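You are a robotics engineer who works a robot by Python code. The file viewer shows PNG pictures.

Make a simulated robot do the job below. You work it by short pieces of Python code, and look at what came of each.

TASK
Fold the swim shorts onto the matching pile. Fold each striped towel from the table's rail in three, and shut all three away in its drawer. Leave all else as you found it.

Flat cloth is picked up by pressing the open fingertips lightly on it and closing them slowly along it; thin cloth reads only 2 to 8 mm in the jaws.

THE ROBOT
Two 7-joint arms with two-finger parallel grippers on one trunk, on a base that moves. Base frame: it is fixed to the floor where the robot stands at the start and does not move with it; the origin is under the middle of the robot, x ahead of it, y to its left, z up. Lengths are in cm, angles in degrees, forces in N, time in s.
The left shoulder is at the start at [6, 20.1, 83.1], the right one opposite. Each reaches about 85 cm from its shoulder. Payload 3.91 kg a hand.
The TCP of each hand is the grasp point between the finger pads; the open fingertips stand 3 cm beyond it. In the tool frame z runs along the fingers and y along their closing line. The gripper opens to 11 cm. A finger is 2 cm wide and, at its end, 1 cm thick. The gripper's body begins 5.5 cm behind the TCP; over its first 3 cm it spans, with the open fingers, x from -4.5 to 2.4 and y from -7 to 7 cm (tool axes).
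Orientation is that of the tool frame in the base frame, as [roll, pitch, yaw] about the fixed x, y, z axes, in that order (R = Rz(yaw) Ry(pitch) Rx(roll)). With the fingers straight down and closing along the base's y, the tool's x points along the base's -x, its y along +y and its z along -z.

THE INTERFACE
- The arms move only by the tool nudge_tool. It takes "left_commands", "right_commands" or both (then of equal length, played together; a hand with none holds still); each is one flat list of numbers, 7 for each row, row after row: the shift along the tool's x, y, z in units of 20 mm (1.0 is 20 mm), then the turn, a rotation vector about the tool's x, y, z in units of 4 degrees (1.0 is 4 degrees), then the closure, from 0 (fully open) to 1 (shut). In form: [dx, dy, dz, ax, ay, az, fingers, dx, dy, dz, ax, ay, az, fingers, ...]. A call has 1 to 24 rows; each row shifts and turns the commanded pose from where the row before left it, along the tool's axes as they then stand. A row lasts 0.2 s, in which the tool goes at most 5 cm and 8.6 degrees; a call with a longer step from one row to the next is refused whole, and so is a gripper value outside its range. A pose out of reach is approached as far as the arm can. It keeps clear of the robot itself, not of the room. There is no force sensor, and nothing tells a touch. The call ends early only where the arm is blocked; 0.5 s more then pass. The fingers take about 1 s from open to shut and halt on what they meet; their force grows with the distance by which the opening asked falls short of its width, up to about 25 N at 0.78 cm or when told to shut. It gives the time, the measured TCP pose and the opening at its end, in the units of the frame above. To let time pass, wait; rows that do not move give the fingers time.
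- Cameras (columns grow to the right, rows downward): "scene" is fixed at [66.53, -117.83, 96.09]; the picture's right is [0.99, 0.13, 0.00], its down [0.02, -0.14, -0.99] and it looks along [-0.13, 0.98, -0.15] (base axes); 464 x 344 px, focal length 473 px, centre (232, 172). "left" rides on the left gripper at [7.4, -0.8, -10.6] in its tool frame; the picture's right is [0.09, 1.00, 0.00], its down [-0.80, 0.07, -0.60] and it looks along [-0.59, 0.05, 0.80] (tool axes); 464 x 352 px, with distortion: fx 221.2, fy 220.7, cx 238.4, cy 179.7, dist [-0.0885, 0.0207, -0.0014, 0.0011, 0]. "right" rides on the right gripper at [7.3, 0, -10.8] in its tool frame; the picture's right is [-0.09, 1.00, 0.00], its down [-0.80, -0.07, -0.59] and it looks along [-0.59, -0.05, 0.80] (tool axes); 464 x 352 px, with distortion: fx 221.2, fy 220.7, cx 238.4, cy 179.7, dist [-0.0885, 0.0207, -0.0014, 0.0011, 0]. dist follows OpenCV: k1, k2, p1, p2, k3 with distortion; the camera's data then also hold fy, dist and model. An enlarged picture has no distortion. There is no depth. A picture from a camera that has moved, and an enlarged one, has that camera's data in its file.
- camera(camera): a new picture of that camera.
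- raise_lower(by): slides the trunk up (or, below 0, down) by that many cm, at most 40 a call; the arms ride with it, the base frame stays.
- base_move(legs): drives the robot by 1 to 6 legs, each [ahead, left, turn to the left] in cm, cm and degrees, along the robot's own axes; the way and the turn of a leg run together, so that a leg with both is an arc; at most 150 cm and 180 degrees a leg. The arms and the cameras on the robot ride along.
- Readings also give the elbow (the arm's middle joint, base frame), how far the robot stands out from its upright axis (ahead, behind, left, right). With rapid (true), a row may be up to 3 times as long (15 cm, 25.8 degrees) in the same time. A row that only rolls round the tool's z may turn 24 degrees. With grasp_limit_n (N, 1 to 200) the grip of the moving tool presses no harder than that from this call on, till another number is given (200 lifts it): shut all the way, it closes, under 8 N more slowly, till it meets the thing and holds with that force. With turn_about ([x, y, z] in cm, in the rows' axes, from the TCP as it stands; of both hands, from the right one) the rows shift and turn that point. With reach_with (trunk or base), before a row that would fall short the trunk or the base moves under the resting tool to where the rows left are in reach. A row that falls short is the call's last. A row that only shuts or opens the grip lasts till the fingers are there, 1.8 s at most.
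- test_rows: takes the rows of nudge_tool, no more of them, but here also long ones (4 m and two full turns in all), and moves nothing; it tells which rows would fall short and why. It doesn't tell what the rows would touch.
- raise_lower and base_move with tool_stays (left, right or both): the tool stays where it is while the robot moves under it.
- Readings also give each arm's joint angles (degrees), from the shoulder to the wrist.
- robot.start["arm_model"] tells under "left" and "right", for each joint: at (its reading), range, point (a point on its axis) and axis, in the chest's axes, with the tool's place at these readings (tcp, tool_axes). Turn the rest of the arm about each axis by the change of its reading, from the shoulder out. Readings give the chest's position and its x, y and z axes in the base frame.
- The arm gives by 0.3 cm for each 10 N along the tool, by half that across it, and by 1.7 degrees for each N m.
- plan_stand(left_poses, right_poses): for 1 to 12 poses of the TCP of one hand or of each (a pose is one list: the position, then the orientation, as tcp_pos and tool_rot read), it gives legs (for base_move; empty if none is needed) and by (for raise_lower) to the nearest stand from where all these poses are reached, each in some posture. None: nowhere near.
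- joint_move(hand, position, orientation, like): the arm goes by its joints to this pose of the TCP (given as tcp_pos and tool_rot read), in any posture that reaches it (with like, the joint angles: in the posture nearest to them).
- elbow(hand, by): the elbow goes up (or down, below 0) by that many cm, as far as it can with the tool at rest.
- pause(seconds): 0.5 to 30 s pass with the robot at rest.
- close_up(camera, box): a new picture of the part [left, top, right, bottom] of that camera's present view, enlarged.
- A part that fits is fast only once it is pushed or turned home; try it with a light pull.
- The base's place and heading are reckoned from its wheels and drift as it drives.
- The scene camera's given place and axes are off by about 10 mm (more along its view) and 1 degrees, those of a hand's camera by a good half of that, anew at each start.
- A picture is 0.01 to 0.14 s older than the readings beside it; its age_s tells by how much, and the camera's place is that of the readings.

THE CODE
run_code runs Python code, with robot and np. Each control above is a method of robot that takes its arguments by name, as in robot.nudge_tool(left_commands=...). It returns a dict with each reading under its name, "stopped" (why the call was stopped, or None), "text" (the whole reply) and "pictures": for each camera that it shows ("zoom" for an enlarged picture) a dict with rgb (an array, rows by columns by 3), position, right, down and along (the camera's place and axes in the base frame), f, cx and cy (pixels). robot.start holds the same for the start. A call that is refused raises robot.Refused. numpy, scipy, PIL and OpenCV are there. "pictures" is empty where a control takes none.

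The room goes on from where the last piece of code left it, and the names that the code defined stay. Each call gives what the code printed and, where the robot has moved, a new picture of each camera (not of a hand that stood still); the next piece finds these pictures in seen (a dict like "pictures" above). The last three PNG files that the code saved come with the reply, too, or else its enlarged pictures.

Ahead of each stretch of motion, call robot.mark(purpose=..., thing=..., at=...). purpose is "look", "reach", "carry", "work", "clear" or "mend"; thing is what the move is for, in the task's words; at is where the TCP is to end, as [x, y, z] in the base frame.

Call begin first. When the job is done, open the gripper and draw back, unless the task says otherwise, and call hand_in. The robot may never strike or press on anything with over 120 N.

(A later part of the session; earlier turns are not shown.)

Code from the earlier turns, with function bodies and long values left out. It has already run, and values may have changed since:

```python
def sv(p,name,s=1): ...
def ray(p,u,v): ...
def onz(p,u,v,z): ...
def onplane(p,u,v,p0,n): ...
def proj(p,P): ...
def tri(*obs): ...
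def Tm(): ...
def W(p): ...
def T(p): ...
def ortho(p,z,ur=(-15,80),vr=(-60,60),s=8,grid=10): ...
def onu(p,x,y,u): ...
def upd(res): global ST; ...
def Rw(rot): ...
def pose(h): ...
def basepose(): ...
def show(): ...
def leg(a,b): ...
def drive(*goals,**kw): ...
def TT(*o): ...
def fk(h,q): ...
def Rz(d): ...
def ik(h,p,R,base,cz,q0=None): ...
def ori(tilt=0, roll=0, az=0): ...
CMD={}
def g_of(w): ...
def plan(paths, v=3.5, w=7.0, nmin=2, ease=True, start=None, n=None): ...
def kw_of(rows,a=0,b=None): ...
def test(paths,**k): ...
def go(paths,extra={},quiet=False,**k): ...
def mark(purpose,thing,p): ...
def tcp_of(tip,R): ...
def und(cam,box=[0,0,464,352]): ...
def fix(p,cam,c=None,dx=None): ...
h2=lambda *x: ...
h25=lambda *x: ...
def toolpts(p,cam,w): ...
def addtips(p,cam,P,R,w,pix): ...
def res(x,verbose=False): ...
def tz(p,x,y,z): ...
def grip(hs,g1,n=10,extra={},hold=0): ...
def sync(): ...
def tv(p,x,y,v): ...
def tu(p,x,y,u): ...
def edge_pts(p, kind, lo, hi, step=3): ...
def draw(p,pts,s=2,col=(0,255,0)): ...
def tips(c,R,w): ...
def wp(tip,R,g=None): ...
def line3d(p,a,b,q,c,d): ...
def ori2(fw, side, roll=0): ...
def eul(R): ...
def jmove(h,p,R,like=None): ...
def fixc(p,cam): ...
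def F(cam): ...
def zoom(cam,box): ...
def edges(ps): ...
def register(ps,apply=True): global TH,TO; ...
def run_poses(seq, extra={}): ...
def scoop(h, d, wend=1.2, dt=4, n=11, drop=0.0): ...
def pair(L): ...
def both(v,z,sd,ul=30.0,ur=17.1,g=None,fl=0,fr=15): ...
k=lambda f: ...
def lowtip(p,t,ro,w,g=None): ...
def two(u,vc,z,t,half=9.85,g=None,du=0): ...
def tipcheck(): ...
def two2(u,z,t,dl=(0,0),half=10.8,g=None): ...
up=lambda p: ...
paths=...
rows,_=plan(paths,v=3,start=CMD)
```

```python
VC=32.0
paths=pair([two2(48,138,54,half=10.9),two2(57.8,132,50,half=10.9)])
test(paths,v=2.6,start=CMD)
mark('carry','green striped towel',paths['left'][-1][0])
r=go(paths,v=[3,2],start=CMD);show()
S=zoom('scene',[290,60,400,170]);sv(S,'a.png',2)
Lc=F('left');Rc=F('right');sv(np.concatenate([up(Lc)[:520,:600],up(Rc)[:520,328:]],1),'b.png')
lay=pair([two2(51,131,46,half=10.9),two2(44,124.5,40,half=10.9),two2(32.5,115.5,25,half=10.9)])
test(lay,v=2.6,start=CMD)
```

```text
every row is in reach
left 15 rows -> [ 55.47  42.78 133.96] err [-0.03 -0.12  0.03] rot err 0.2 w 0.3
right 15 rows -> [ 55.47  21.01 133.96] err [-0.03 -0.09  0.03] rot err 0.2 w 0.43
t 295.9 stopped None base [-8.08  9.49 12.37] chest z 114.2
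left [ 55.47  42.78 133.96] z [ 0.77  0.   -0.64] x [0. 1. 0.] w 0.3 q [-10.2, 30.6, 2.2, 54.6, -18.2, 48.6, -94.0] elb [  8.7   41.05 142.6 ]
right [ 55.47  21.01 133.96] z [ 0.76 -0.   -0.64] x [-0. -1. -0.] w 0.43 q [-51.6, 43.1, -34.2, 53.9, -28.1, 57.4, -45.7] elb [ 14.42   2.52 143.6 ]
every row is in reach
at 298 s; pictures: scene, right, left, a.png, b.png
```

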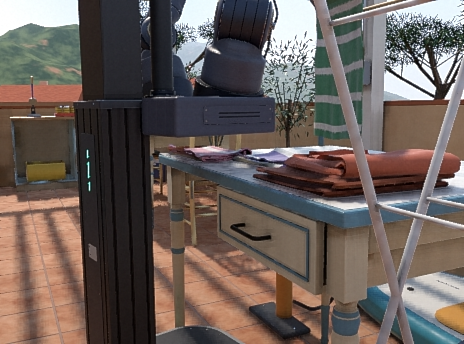

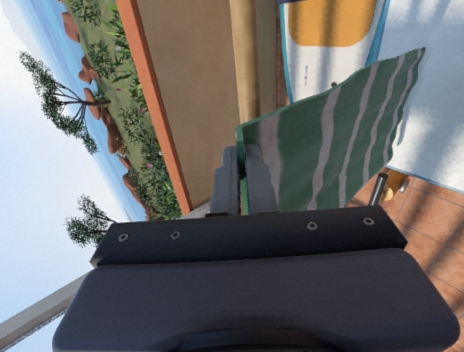

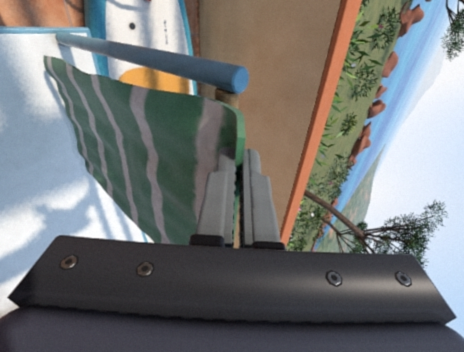

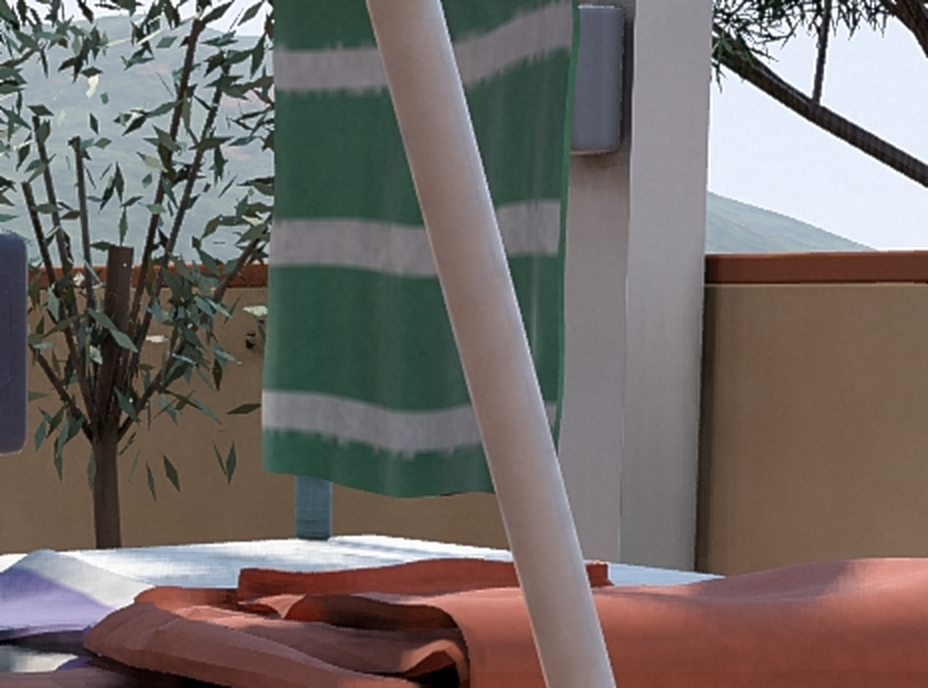

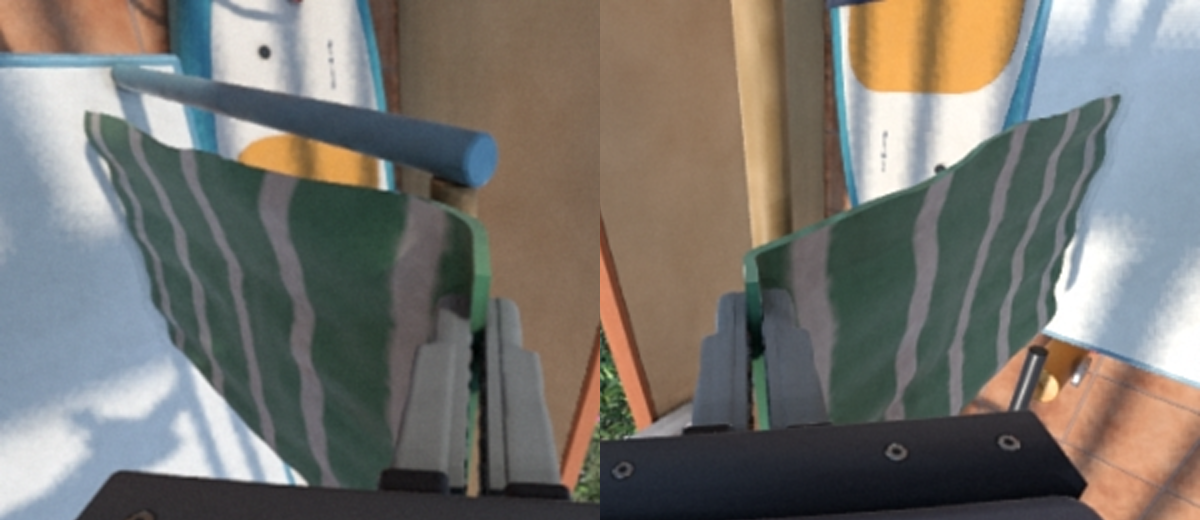

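```python
show()
print(basepose(), VC)
s=F('scene'); sv(s['rgb'],'s.png',2)
```

```text
t 295.9 stopped None base [-8.08  9.49 12.37] chest z 114.2
left [ 55.47  42.78 133.96] z [ 0.77  0.   -0.64] x [0. 1. 0.] w 0.3 q [-10.2, 30.6, 2.2, 54.6, -18.2, 48.6, -94.0] elb [  8.7   41.05 142.6 ]
right [ 55.47  21.01 133.96] z [ 0.76 -0.   -0.64] x [-0. -1. -0.] w 0.43 q [-51.6, 43.1, -34.2, 53.9, -28.1, 57.4, -45.7] elb [ 14.42   2.52 143.6 ]
[-8.08  9.49 12.37] 32.0
at 299 s; pictures: s.png
```

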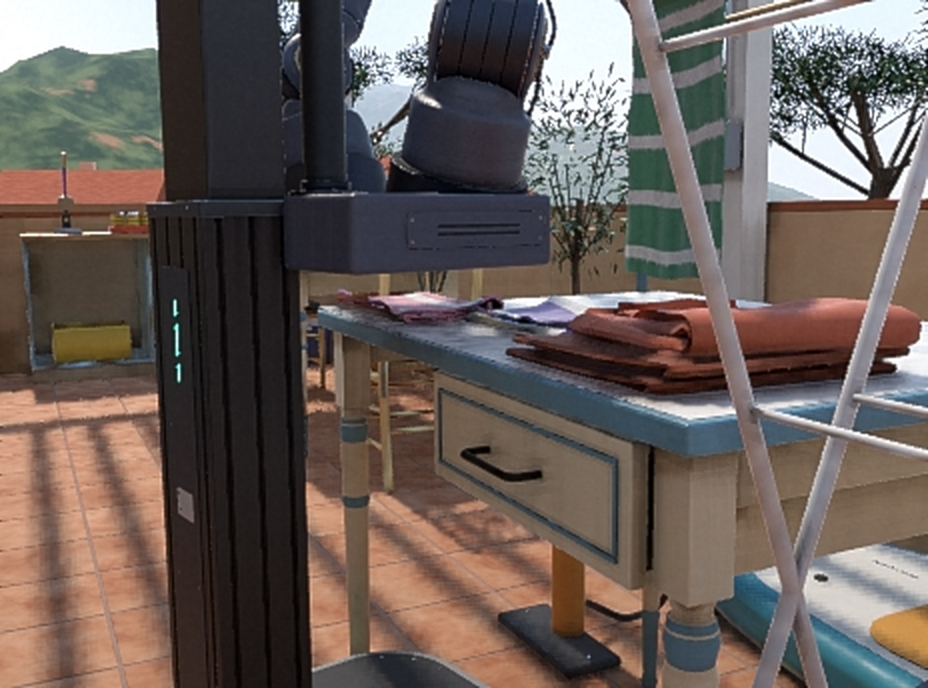

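```python
z=zoom('scene',[290,100,390,175]); sv(z['rgb'],'z.png',2)
print(z['rgb'].shape)
l=F('left'); r=F('right')
sv(np.hstack([l['rgb'],r['rgb']]),'h.png',2)
print(T(s['position']) if 'position' in s else s.keys())
```

```text
(344, 464, 3)
[ -44.38 -102.43   96.11]
at 299 s; pictures: z.png, h.png
```

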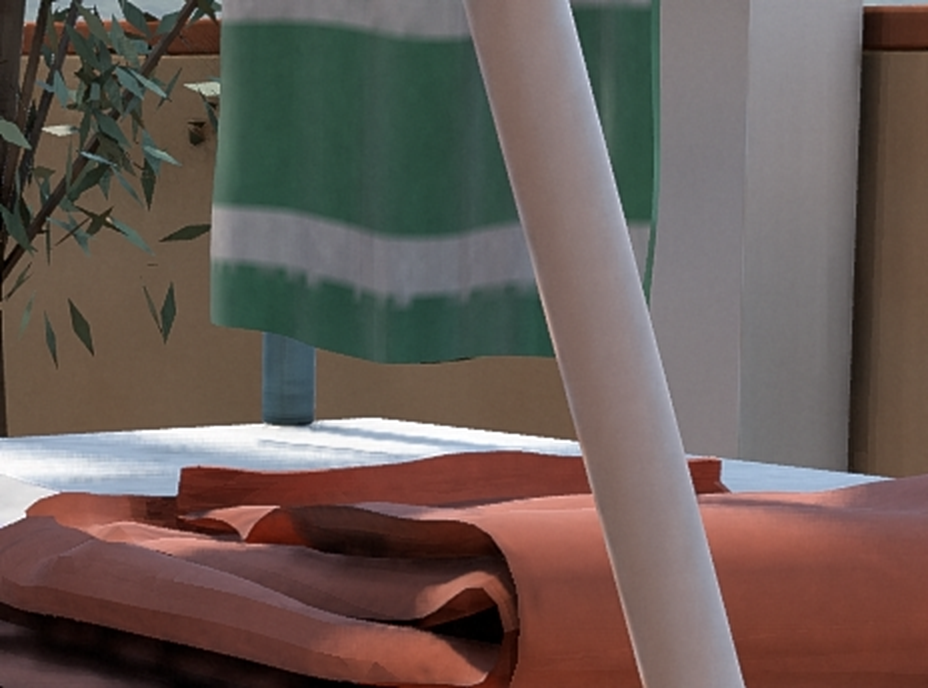

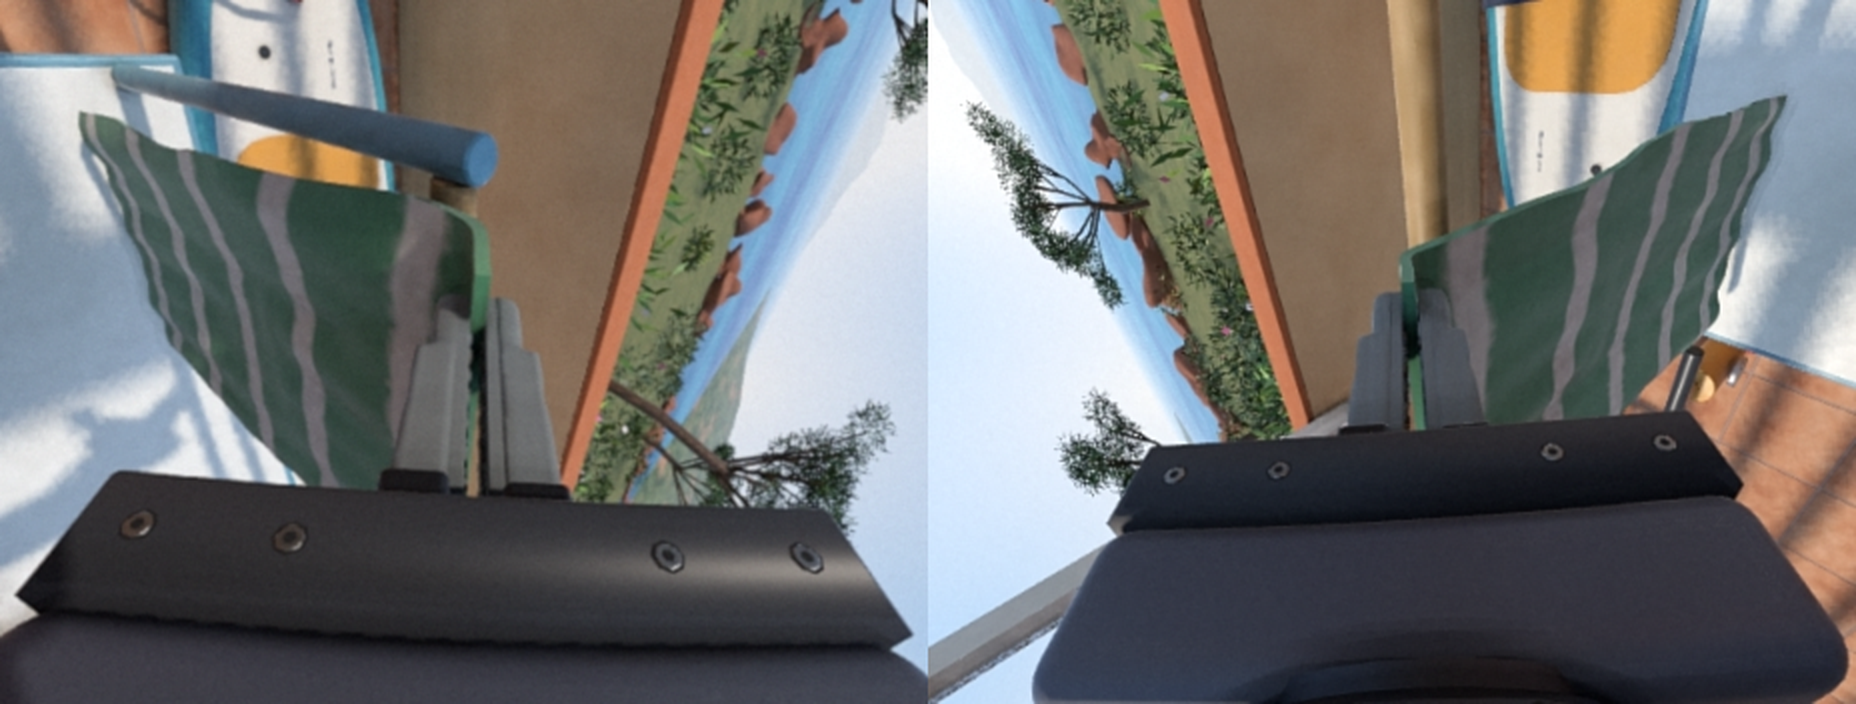

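```python
print(TT((z,212/2,323/2),(l,80/2,113/2)))
print(TT((z,652/2,350/2),(r,(1786-928)/2,97/2)))
print(tu(z,420/2,362/2,60))
```

```text
(array([57.74, 43.65, 83.13]), [0.38, 0.38])
(array([58.16, 18.34, 83.75]), [0.16, 0.16])
[60.   33.6  82.14]
at 299 s; pictures: none, as the robot has not moved
```

```python
lay=pair([two2(53,129.3,46,half=10.9),two2(45.5,123.2,39,half=10.9),two2(32.5,114.3,25,half=10.9)])
print(test(lay,v=2.4,start=CMD))
```

```text
every row is in reach
None
at 299 s; pictures: scene
```

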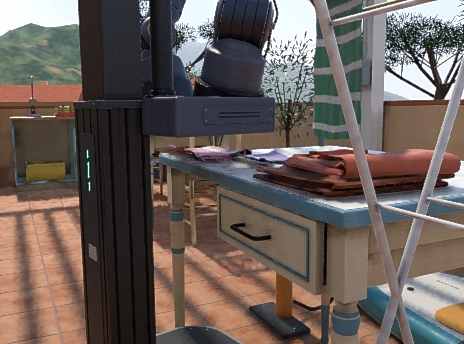

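```python
mark('carry','green striped towel',[31,32,117])
go(lay,v=2.4,start=CMD)
l=F('left'); r=F('right'); s=F('scene')
sv(np.hstack([l['rgb'],r['rgb']]),'h.png',2)
sv(np.hstack([ortho(l,80.2,(0,70),(10,55),10,5),ortho(r,80.2,(0,70),(10,55),10,5)]),'o.png',1)
z=zoom('scene',[200,80,390,190]); sv(z['rgb'],'z.png',2)
```

```text
left 14 rows -> [ 31.21  42.85 117.01] err [-0.02 -0.05 -0.01] rot err 0.2 w 0.3
right 14 rows -> [ 31.12  21.01 117.03] err [-0.11 -0.09  0.01] rot err 0.0 w 0.43
at 304 s; pictures: scene, right, left, h.png, o.png, z.png
```

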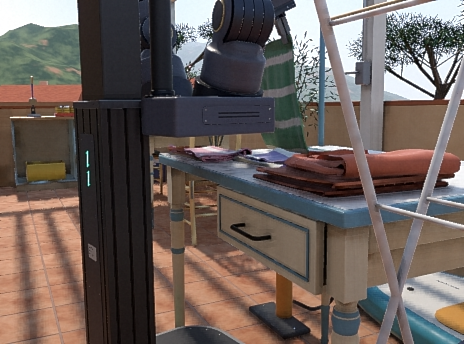

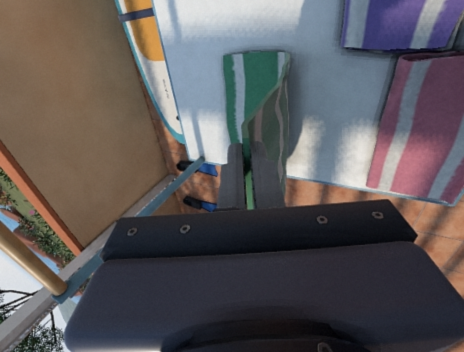

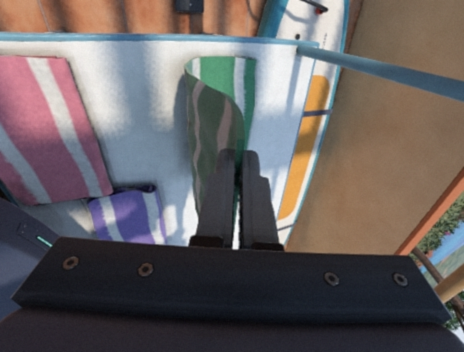

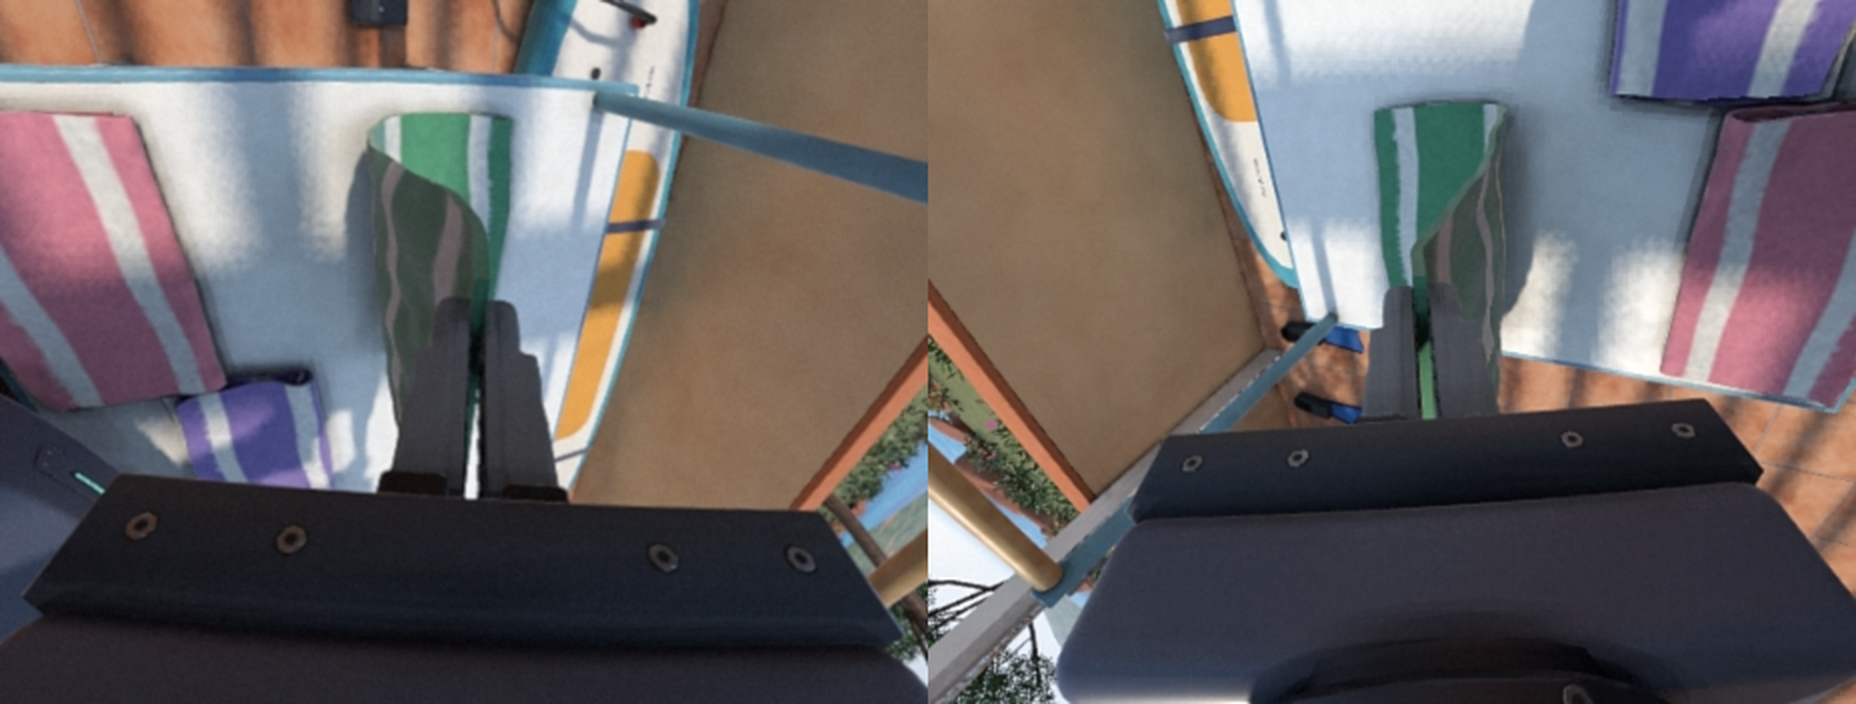

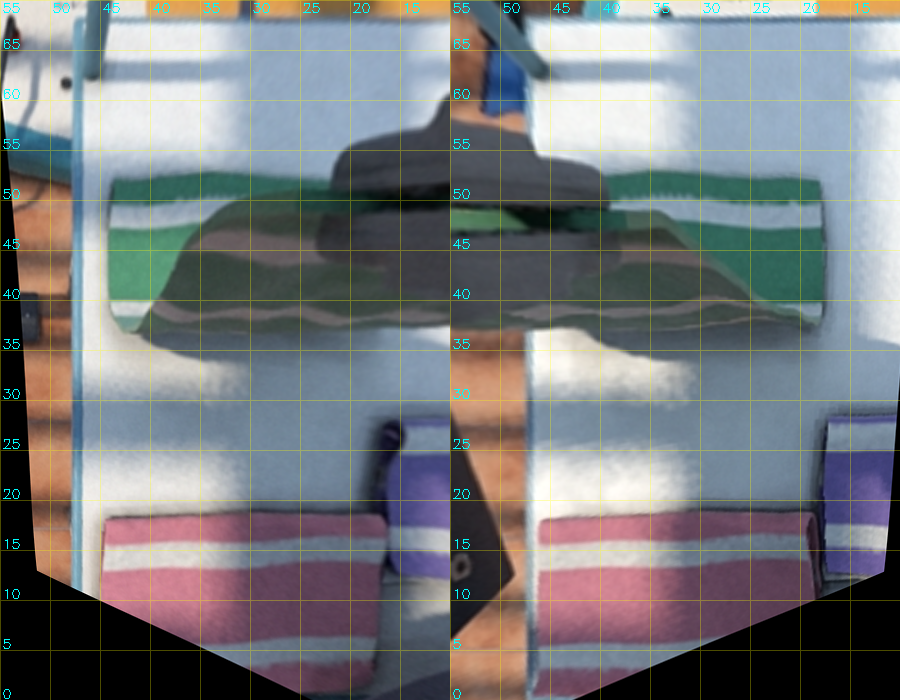

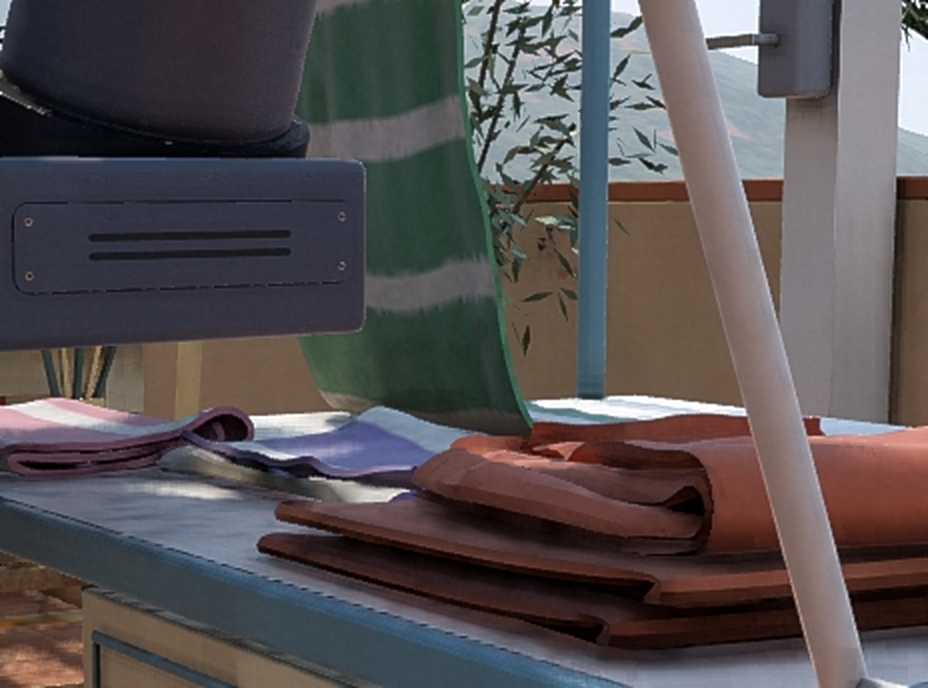

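```python
show()
Tt=52.3; A=Tt-34.5; H=Tt-18.8
fold=pair([two2(A+2.6,99,8,half=10.9),two2(A+3.3,94.5,-8,half=10.9),two2(A+8.6,88.8,-25,half=10.9),two2(H-1.8,81.9,-33,half=10.9)])
test(fold,v=2.6,start=CMD)
```

```text
t 302.4 stopped None base [-8.07  9.5  12.37] chest z 114.19
left [ 31.21  42.85 117.01] z [ 0.42 -0.   -0.91] x [0. 1. 0.] w 0.3 q [-5.1, 3.2, -1.7, 108.6, -20.2, 45.8, -92.3] elb [ -6.95  41.98 146.  ]
right [ 31.12  21.01 117.03] z [ 0.42 -0.   -0.91] x [-0. -1.  0.] w 0.43 q [-74.9, 30.2, -33.8, 100.1, -22.8, 55.5, -23.7] elb [  5.53  -2.66 147.3 ]
every row is in reach
at 304 s; pictures: scene
```

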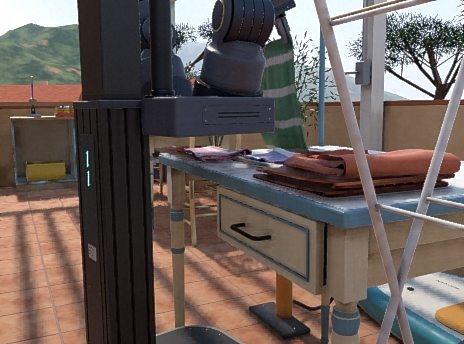

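```python
mark('work','green striped towel',[H-0.2,32,84.4])
go(fold,v=2.6,start=CMD)
l=F('left'); r=F('right'); s=F('scene')
sv(np.hstack([l['rgb'],r['rgb']]),'h.png',2)
sv(np.hstack([ortho(l,80.6,(0,70),(10,55),10,5),ortho(r,80.6,(0,70),(10,55),10,5)]),'o.png',1)
z=zoom('scene',[200,110,330,190]); sv(z['rgb'],'z.png',2)
```

```text
left 18 rows -> [33.31 42.9  84.43] err [-0.02 -0.    0.01] rot err 0.3 w 0.3
right 18 rows -> [33.27 21.08 84.43] err [-0.06 -0.02  0.01] rot err 0.2 w 0.43
at 309 s; pictures: scene, right, left, h.png, o.png, z.png
```

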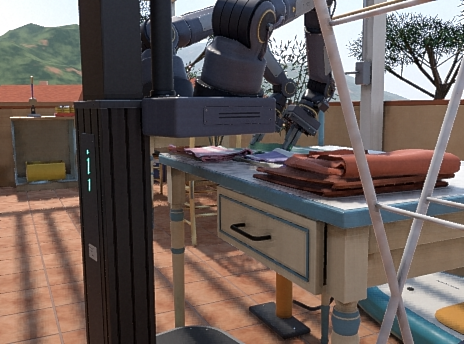

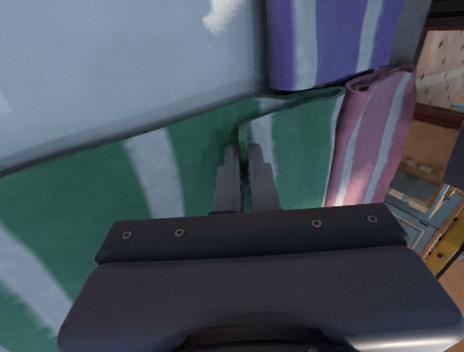

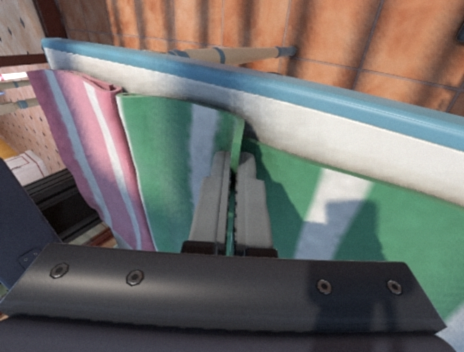

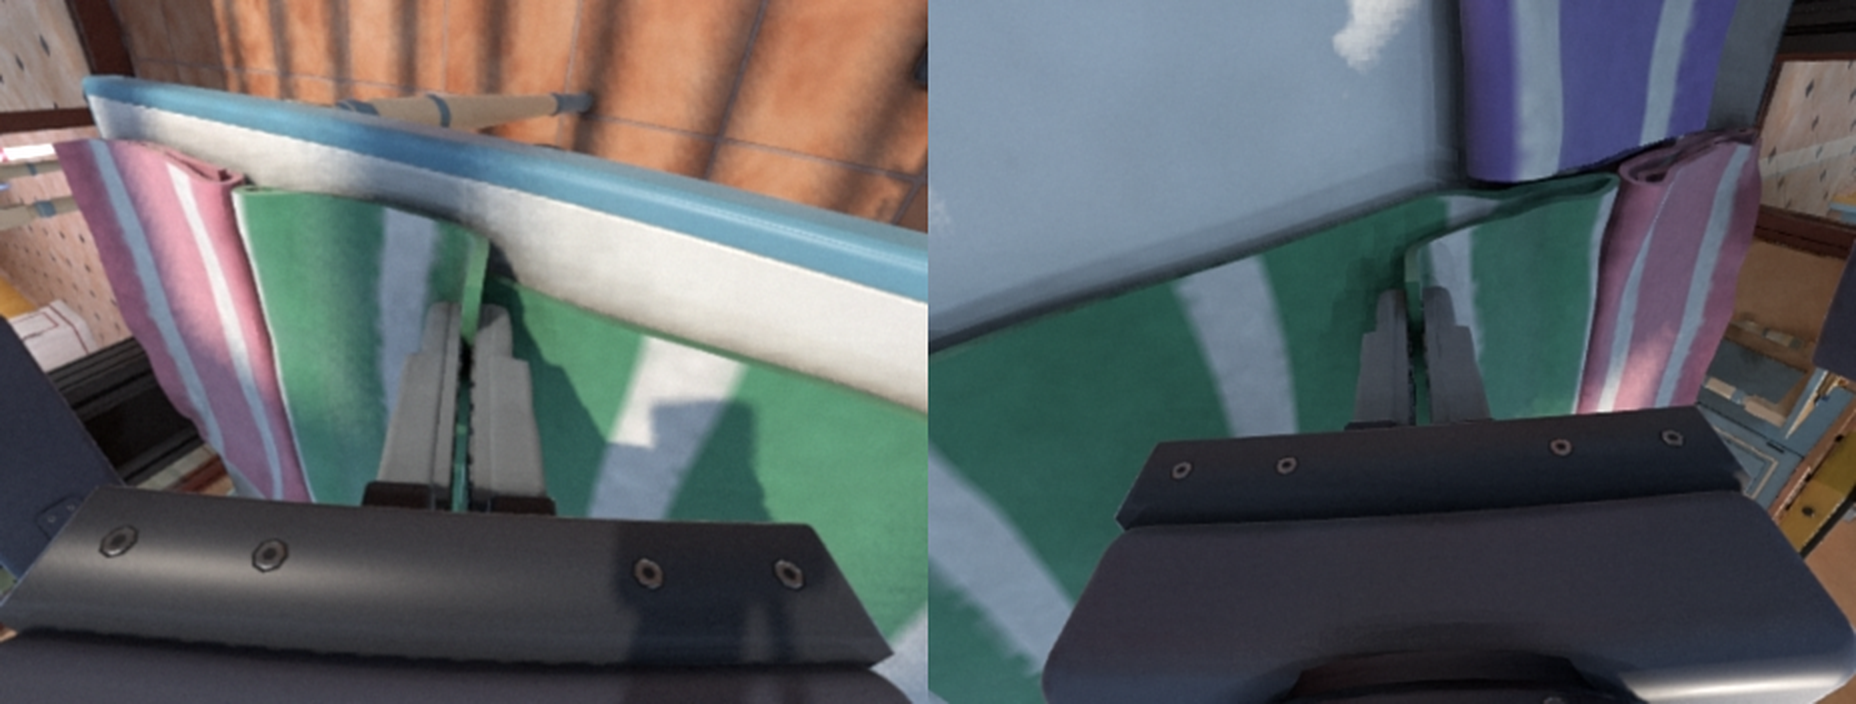

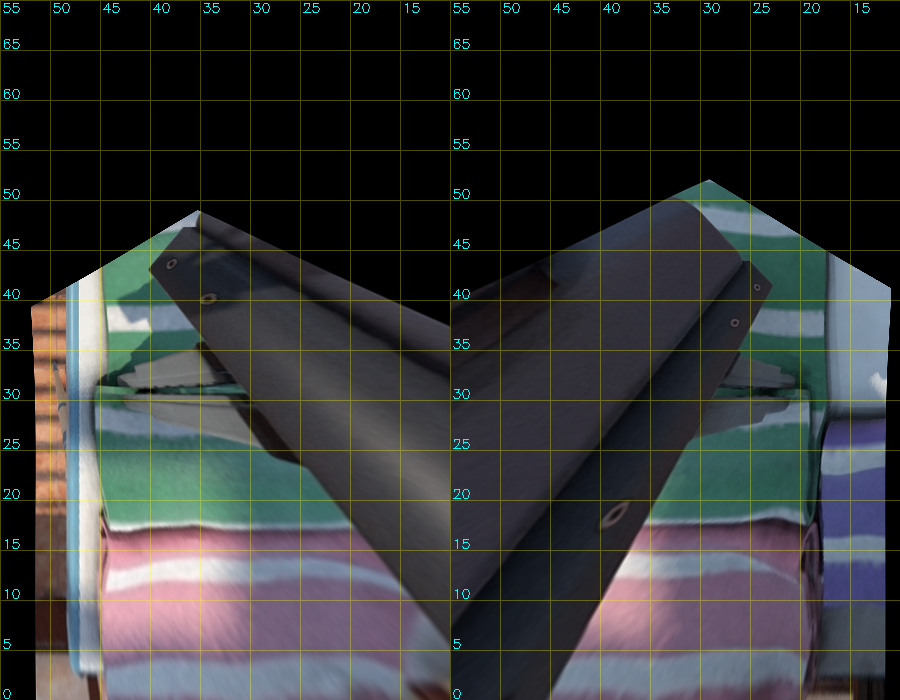

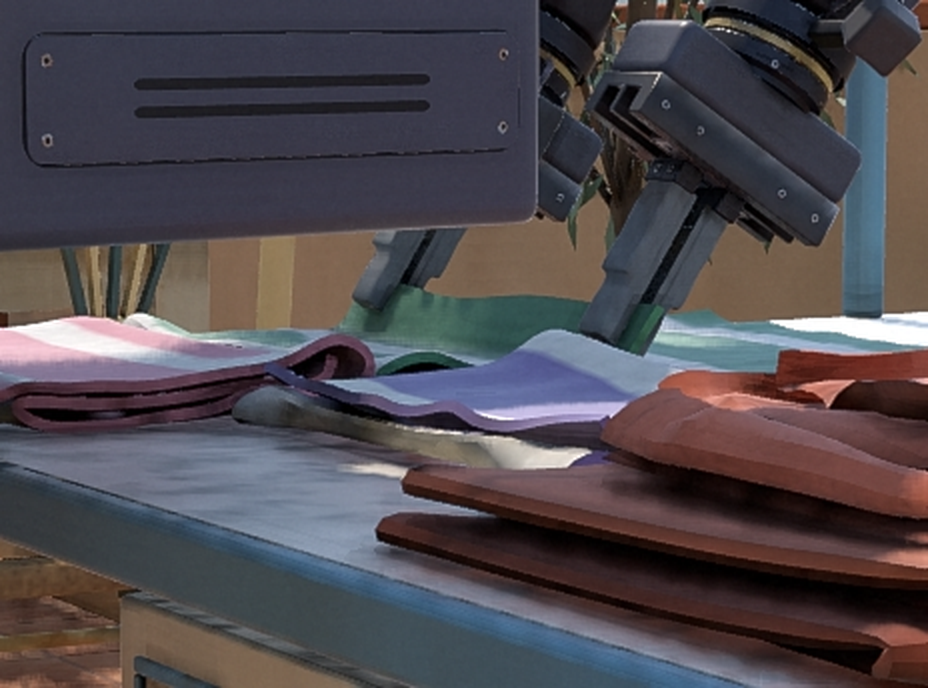

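```python
u0=H-1.8
nxt=pair([two2(u0+3,83.8,-30,half=10.9),two2(u0+10,88,-16,half=10.7),two2(Tt-1.6,86.5,-4,dl=(0,0),half=10.5,g=g_of(5))])
print(nxt['left'][-1][0],nxt['right'][-1][0])
VC=31.1
nxt2=pair([two2(Tt-1.6,86.5,-4,dl=(0,0),half=10.5,g=g_of(5))])
for h in nxt: nxt[h][-1]=nxt2[h][0]
test(nxt,v=3,start=CMD)
```

```text
[50.91 42.5  89.49] [50.91 21.5  89.49]
every row is in reach
at 309 s; pictures: scene
```

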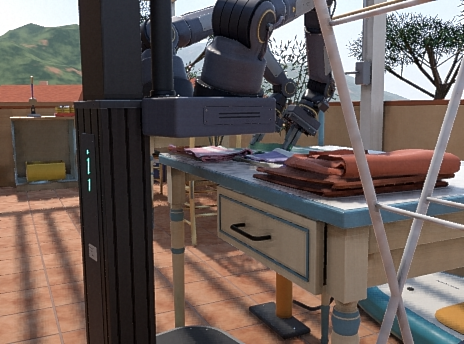

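```python
mark('clear','green striped towel',[u0+4.5,32,86.4])
grip(['left','right'],g_of(2.2),n=3)
mark('reach','green striped towel',[Tt-1.4,31.1,89.5])
go(nxt,v=3,start=CMD)
l=F('left'); r=F('right'); s=F('scene')
sv(np.hstack([l['rgb'],r['rgb']]),'h.png',2)
sv(np.hstack([ortho(l,80.3,(10,70),(10,55),12,5),ortho(r,80.3,(10,70),(10,55),12,5)]),'o.png',1)
z=zoom('scene',[200,110,330,190]); sv(z['rgb'],'z.png',2)
```

```text
left [33.34 42.92 84.48] w 2.21 t 311.1 None
right [33.26 21.09 84.39] w 2.24 t 311.1 None
left 8 rows -> [50.9  41.57 89.59] err [-0.01 -0.03  0.1 ] rot err 0.0 w 5.02
right 8 rows -> [50.9  20.56 89.54] err [-0.01 -0.04  0.05] rot err 0.1 w 5.0
at 313 s; pictures: scene, right, left, h.png, o.png, z.png
```

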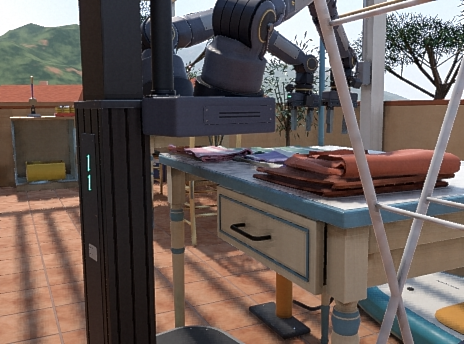

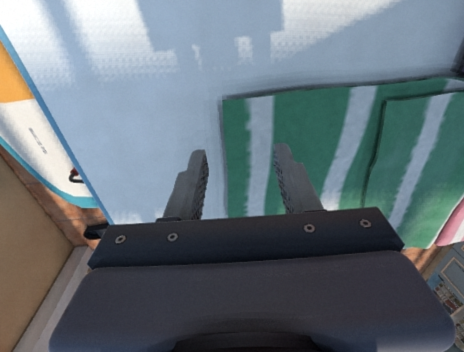

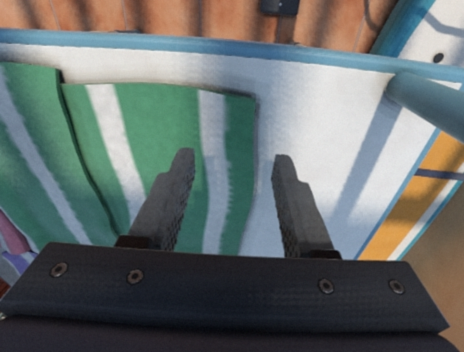

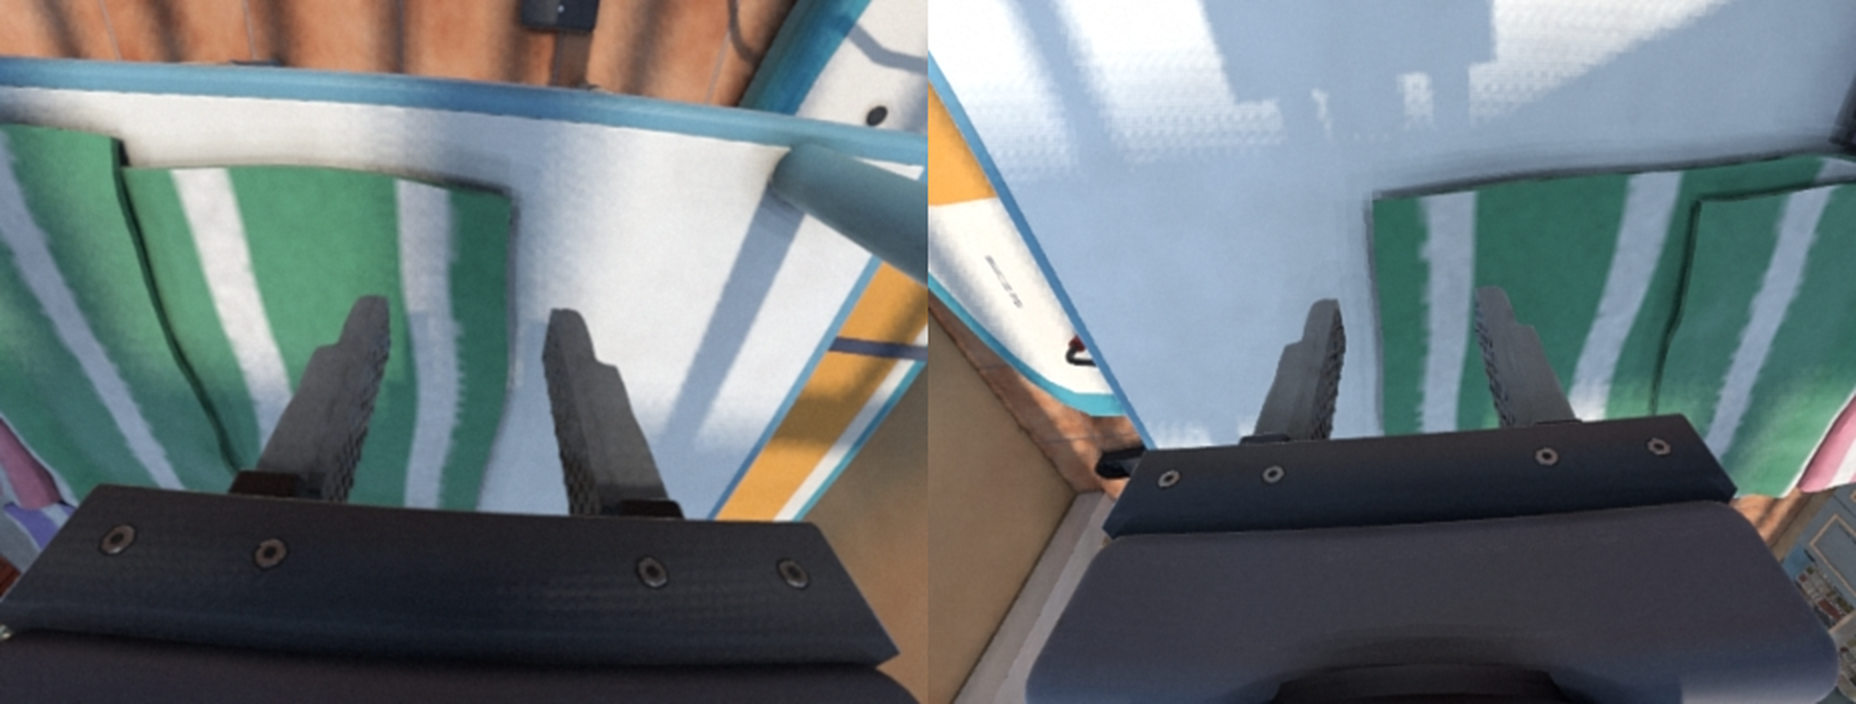

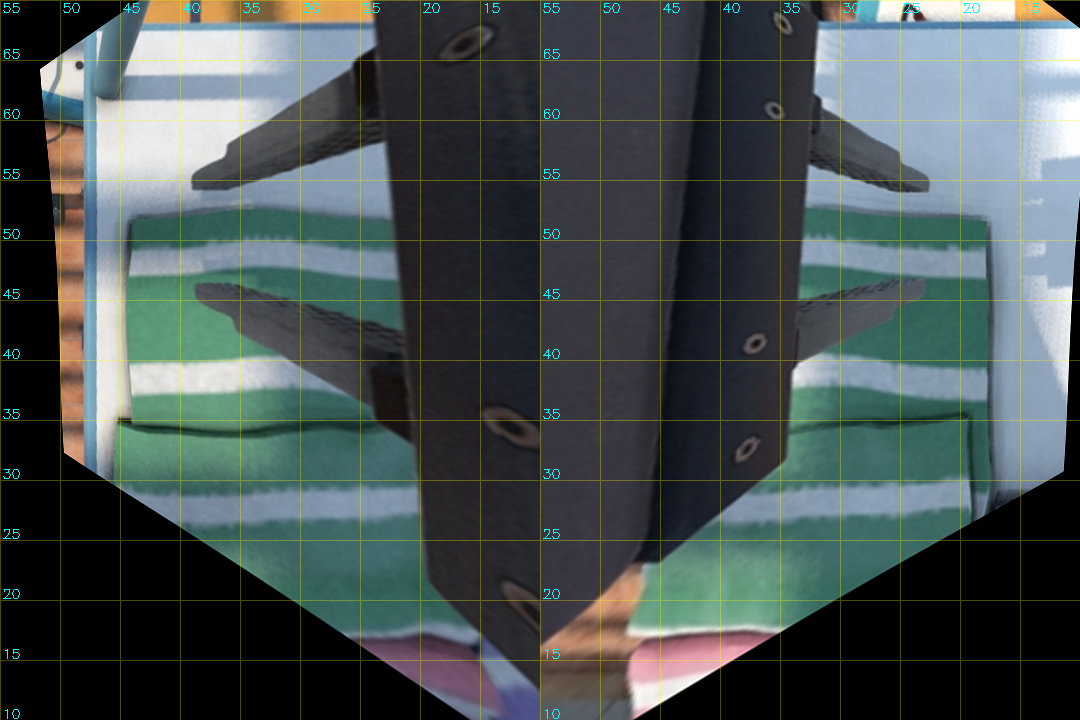

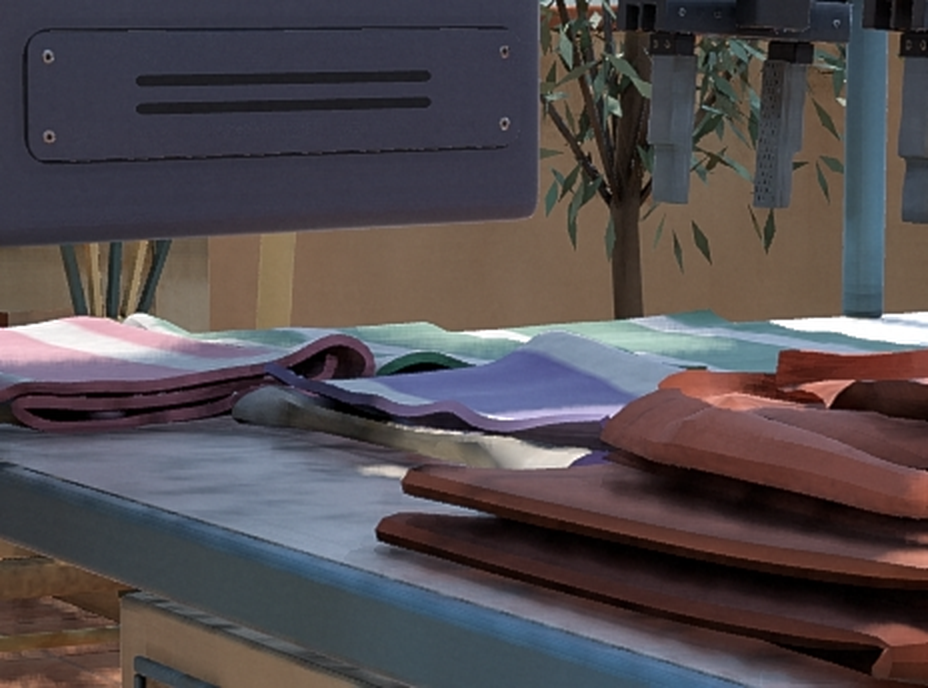

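```python
Tt=51.85
mark('reach','green striped towel',[Tt-1.45,31.1,83.1])
go(pair([two2(Tt-1.65,81.6,-4,half=10.6),two2(Tt-1.65,80.1,-4,half=10.6)]),v=2.0,start=CMD)
```

```text
left 5 rows -> [50.43 41.69 83.24] err [ 0.02 -0.01  0.15] rot err 0.0 w 5.02
right 5 rows -> [50.37 20.43 83.22] err [-0.04 -0.07  0.13] rot err 0.1 w 5.0
at 315 s; pictures: scene, right, left
```

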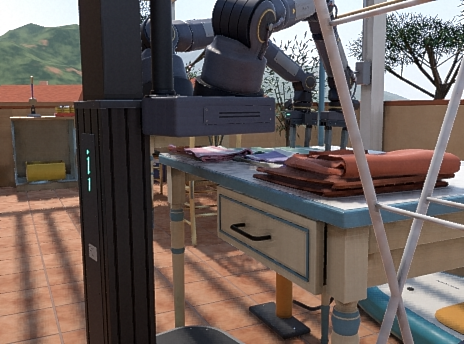

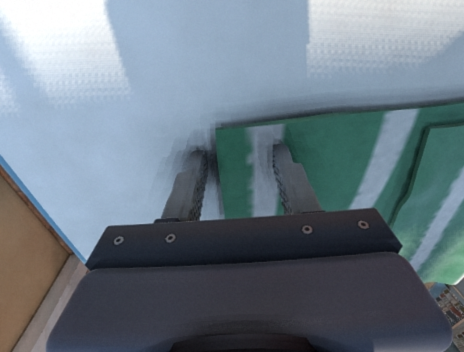

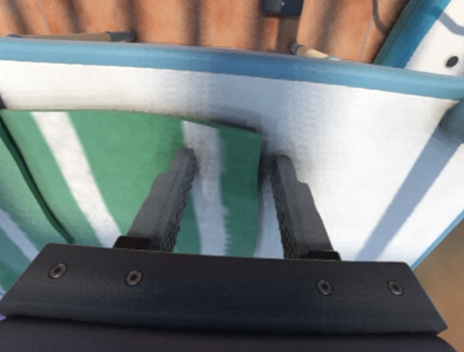

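```python
mark('work','green striped towel',[Tt-3.8,31.1,83.1])
run_poses({h:scoop(h,[-1,0,0],wend=0.8,dt=2,n=9,drop=-0.08) for h in ['left','right']})
show()
l=F('left'); r=F('right')
sv(np.hstack([l['rgb'],r['rgb']]),'h.png',2)
```

```text
left [48.5  41.7  83.28] err [ 0.09 -0.    0.25] w 0.84 None
right [48.48 20.44 83.24] err [ 0.07 -0.06  0.21] w 0.76 None
t 317.0 stopped None base [-8.07  9.5  12.37] chest z 114.21
left [48.5  41.7  83.28] z [-0.1  0.  -1. ] x [0. 1. 0.] w 0.84 q [1.0, 75.5, -3.1, 51.2, -21.3, 60.1, -91.6] elb [ 24.84  40.88 122.  ]
right [48.48 20.44 83.24] z [-0.1  0.  -1. ] x [ 0. -1. -0.] w 0.76 q [-20.5, 79.7, -13.0, 57.2, -4.1, 54.4, -57.1] elb [ 30.87   6.46 123.9 ]
at 317 s; pictures: scene, right, left, h.png
```

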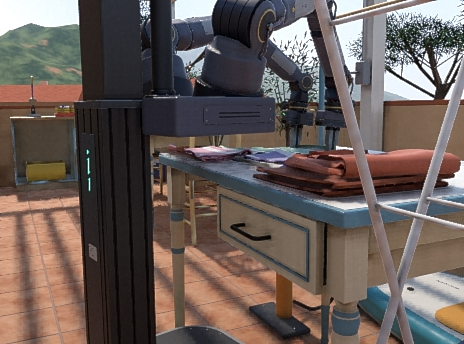

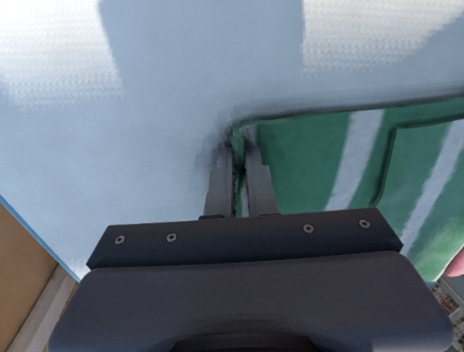

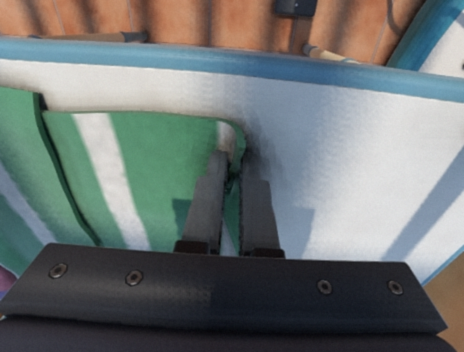

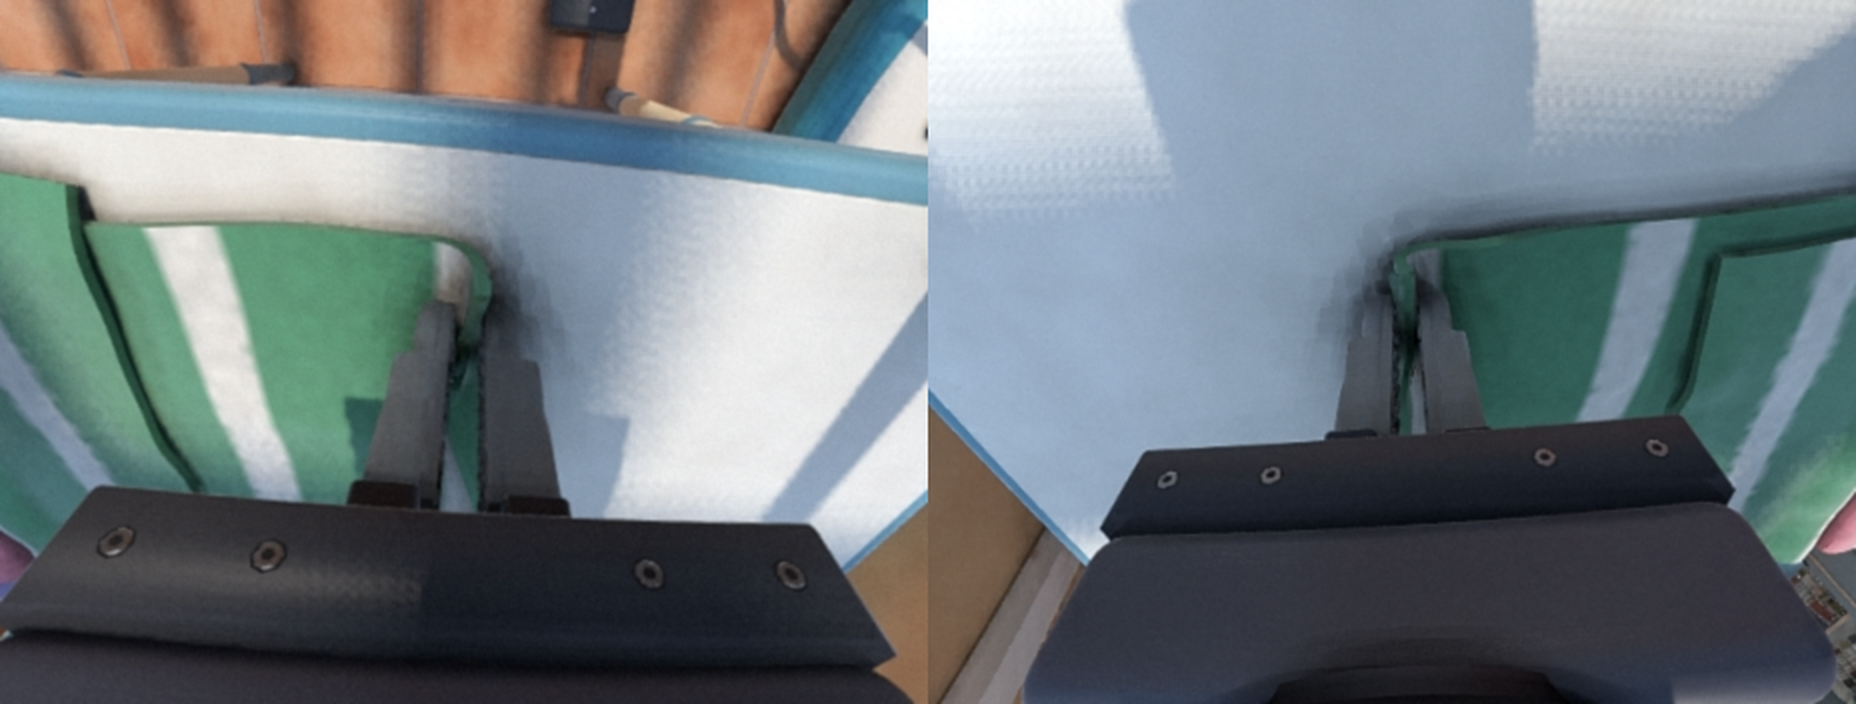

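```python
mark('work','green striped towel',[22,31.6,84.6])
go(pair([two2(46.6,84.2,6,half=10.6),two2(43.0,88.2,27,half=10.6)]),v=2.2,start=CMD)
b=basepose()
drive([b[0]-13,b[1]+0.3,b[2]])
sync(); show()
l=F('left'); r=F('right')
print(register([l,r],apply=False))
sv(np.hstack([l['rgb'],r['rgb']]),'h.png',2)
sv(np.hstack([ortho(l,80.6,(0,60),(10,55),12,5),ortho(r,80.6,(0,60),(10,55),12,5)]),'o.png',1)
z=zoom('scene',[200,110,330,190]); sv(z['rgb'],'z.png',2)
```

```text
left 7 rows -> [41.63 41.73 90.92] err [-0.01  0.03  0.05] rot err 0.1 w 0.62
right 7 rows -> [41.58 20.46 90.93] err [-0.06 -0.04  0.06] rot err 0.1 w 0.46
legs [[-12.63, 3.08, 0.0]]
t 320.4 stopped None base [-21.06   9.26  12.27] chest z 114.21
left [28.66 42.14 90.76] z [ 0.45  0.   -0.89] x [-0.  1.  0.] w 0.62 q [-4.0, 47.6, -13.1, 102.9, -29.1, 3.4, -81.0] elb [  3.42  42.12 136.2 ]
right [28.67 20.86 90.78] z [ 0.45 -0.   -0.89] x [ 0. -1.  0.] w 0.46 q [-55.9, 68.5, -37.4, 99.3, -8.7, 12.5, -32.2] elb [  2.14  14.98 134.8 ]
left 18 range 20.0 60.0 slope -0.14 mean 46.90 rms 0.30
shift [ 0.    0.04 -0.08]
None
at 321 s; pictures: scene, right, left, h.png, o.png, z.png
```

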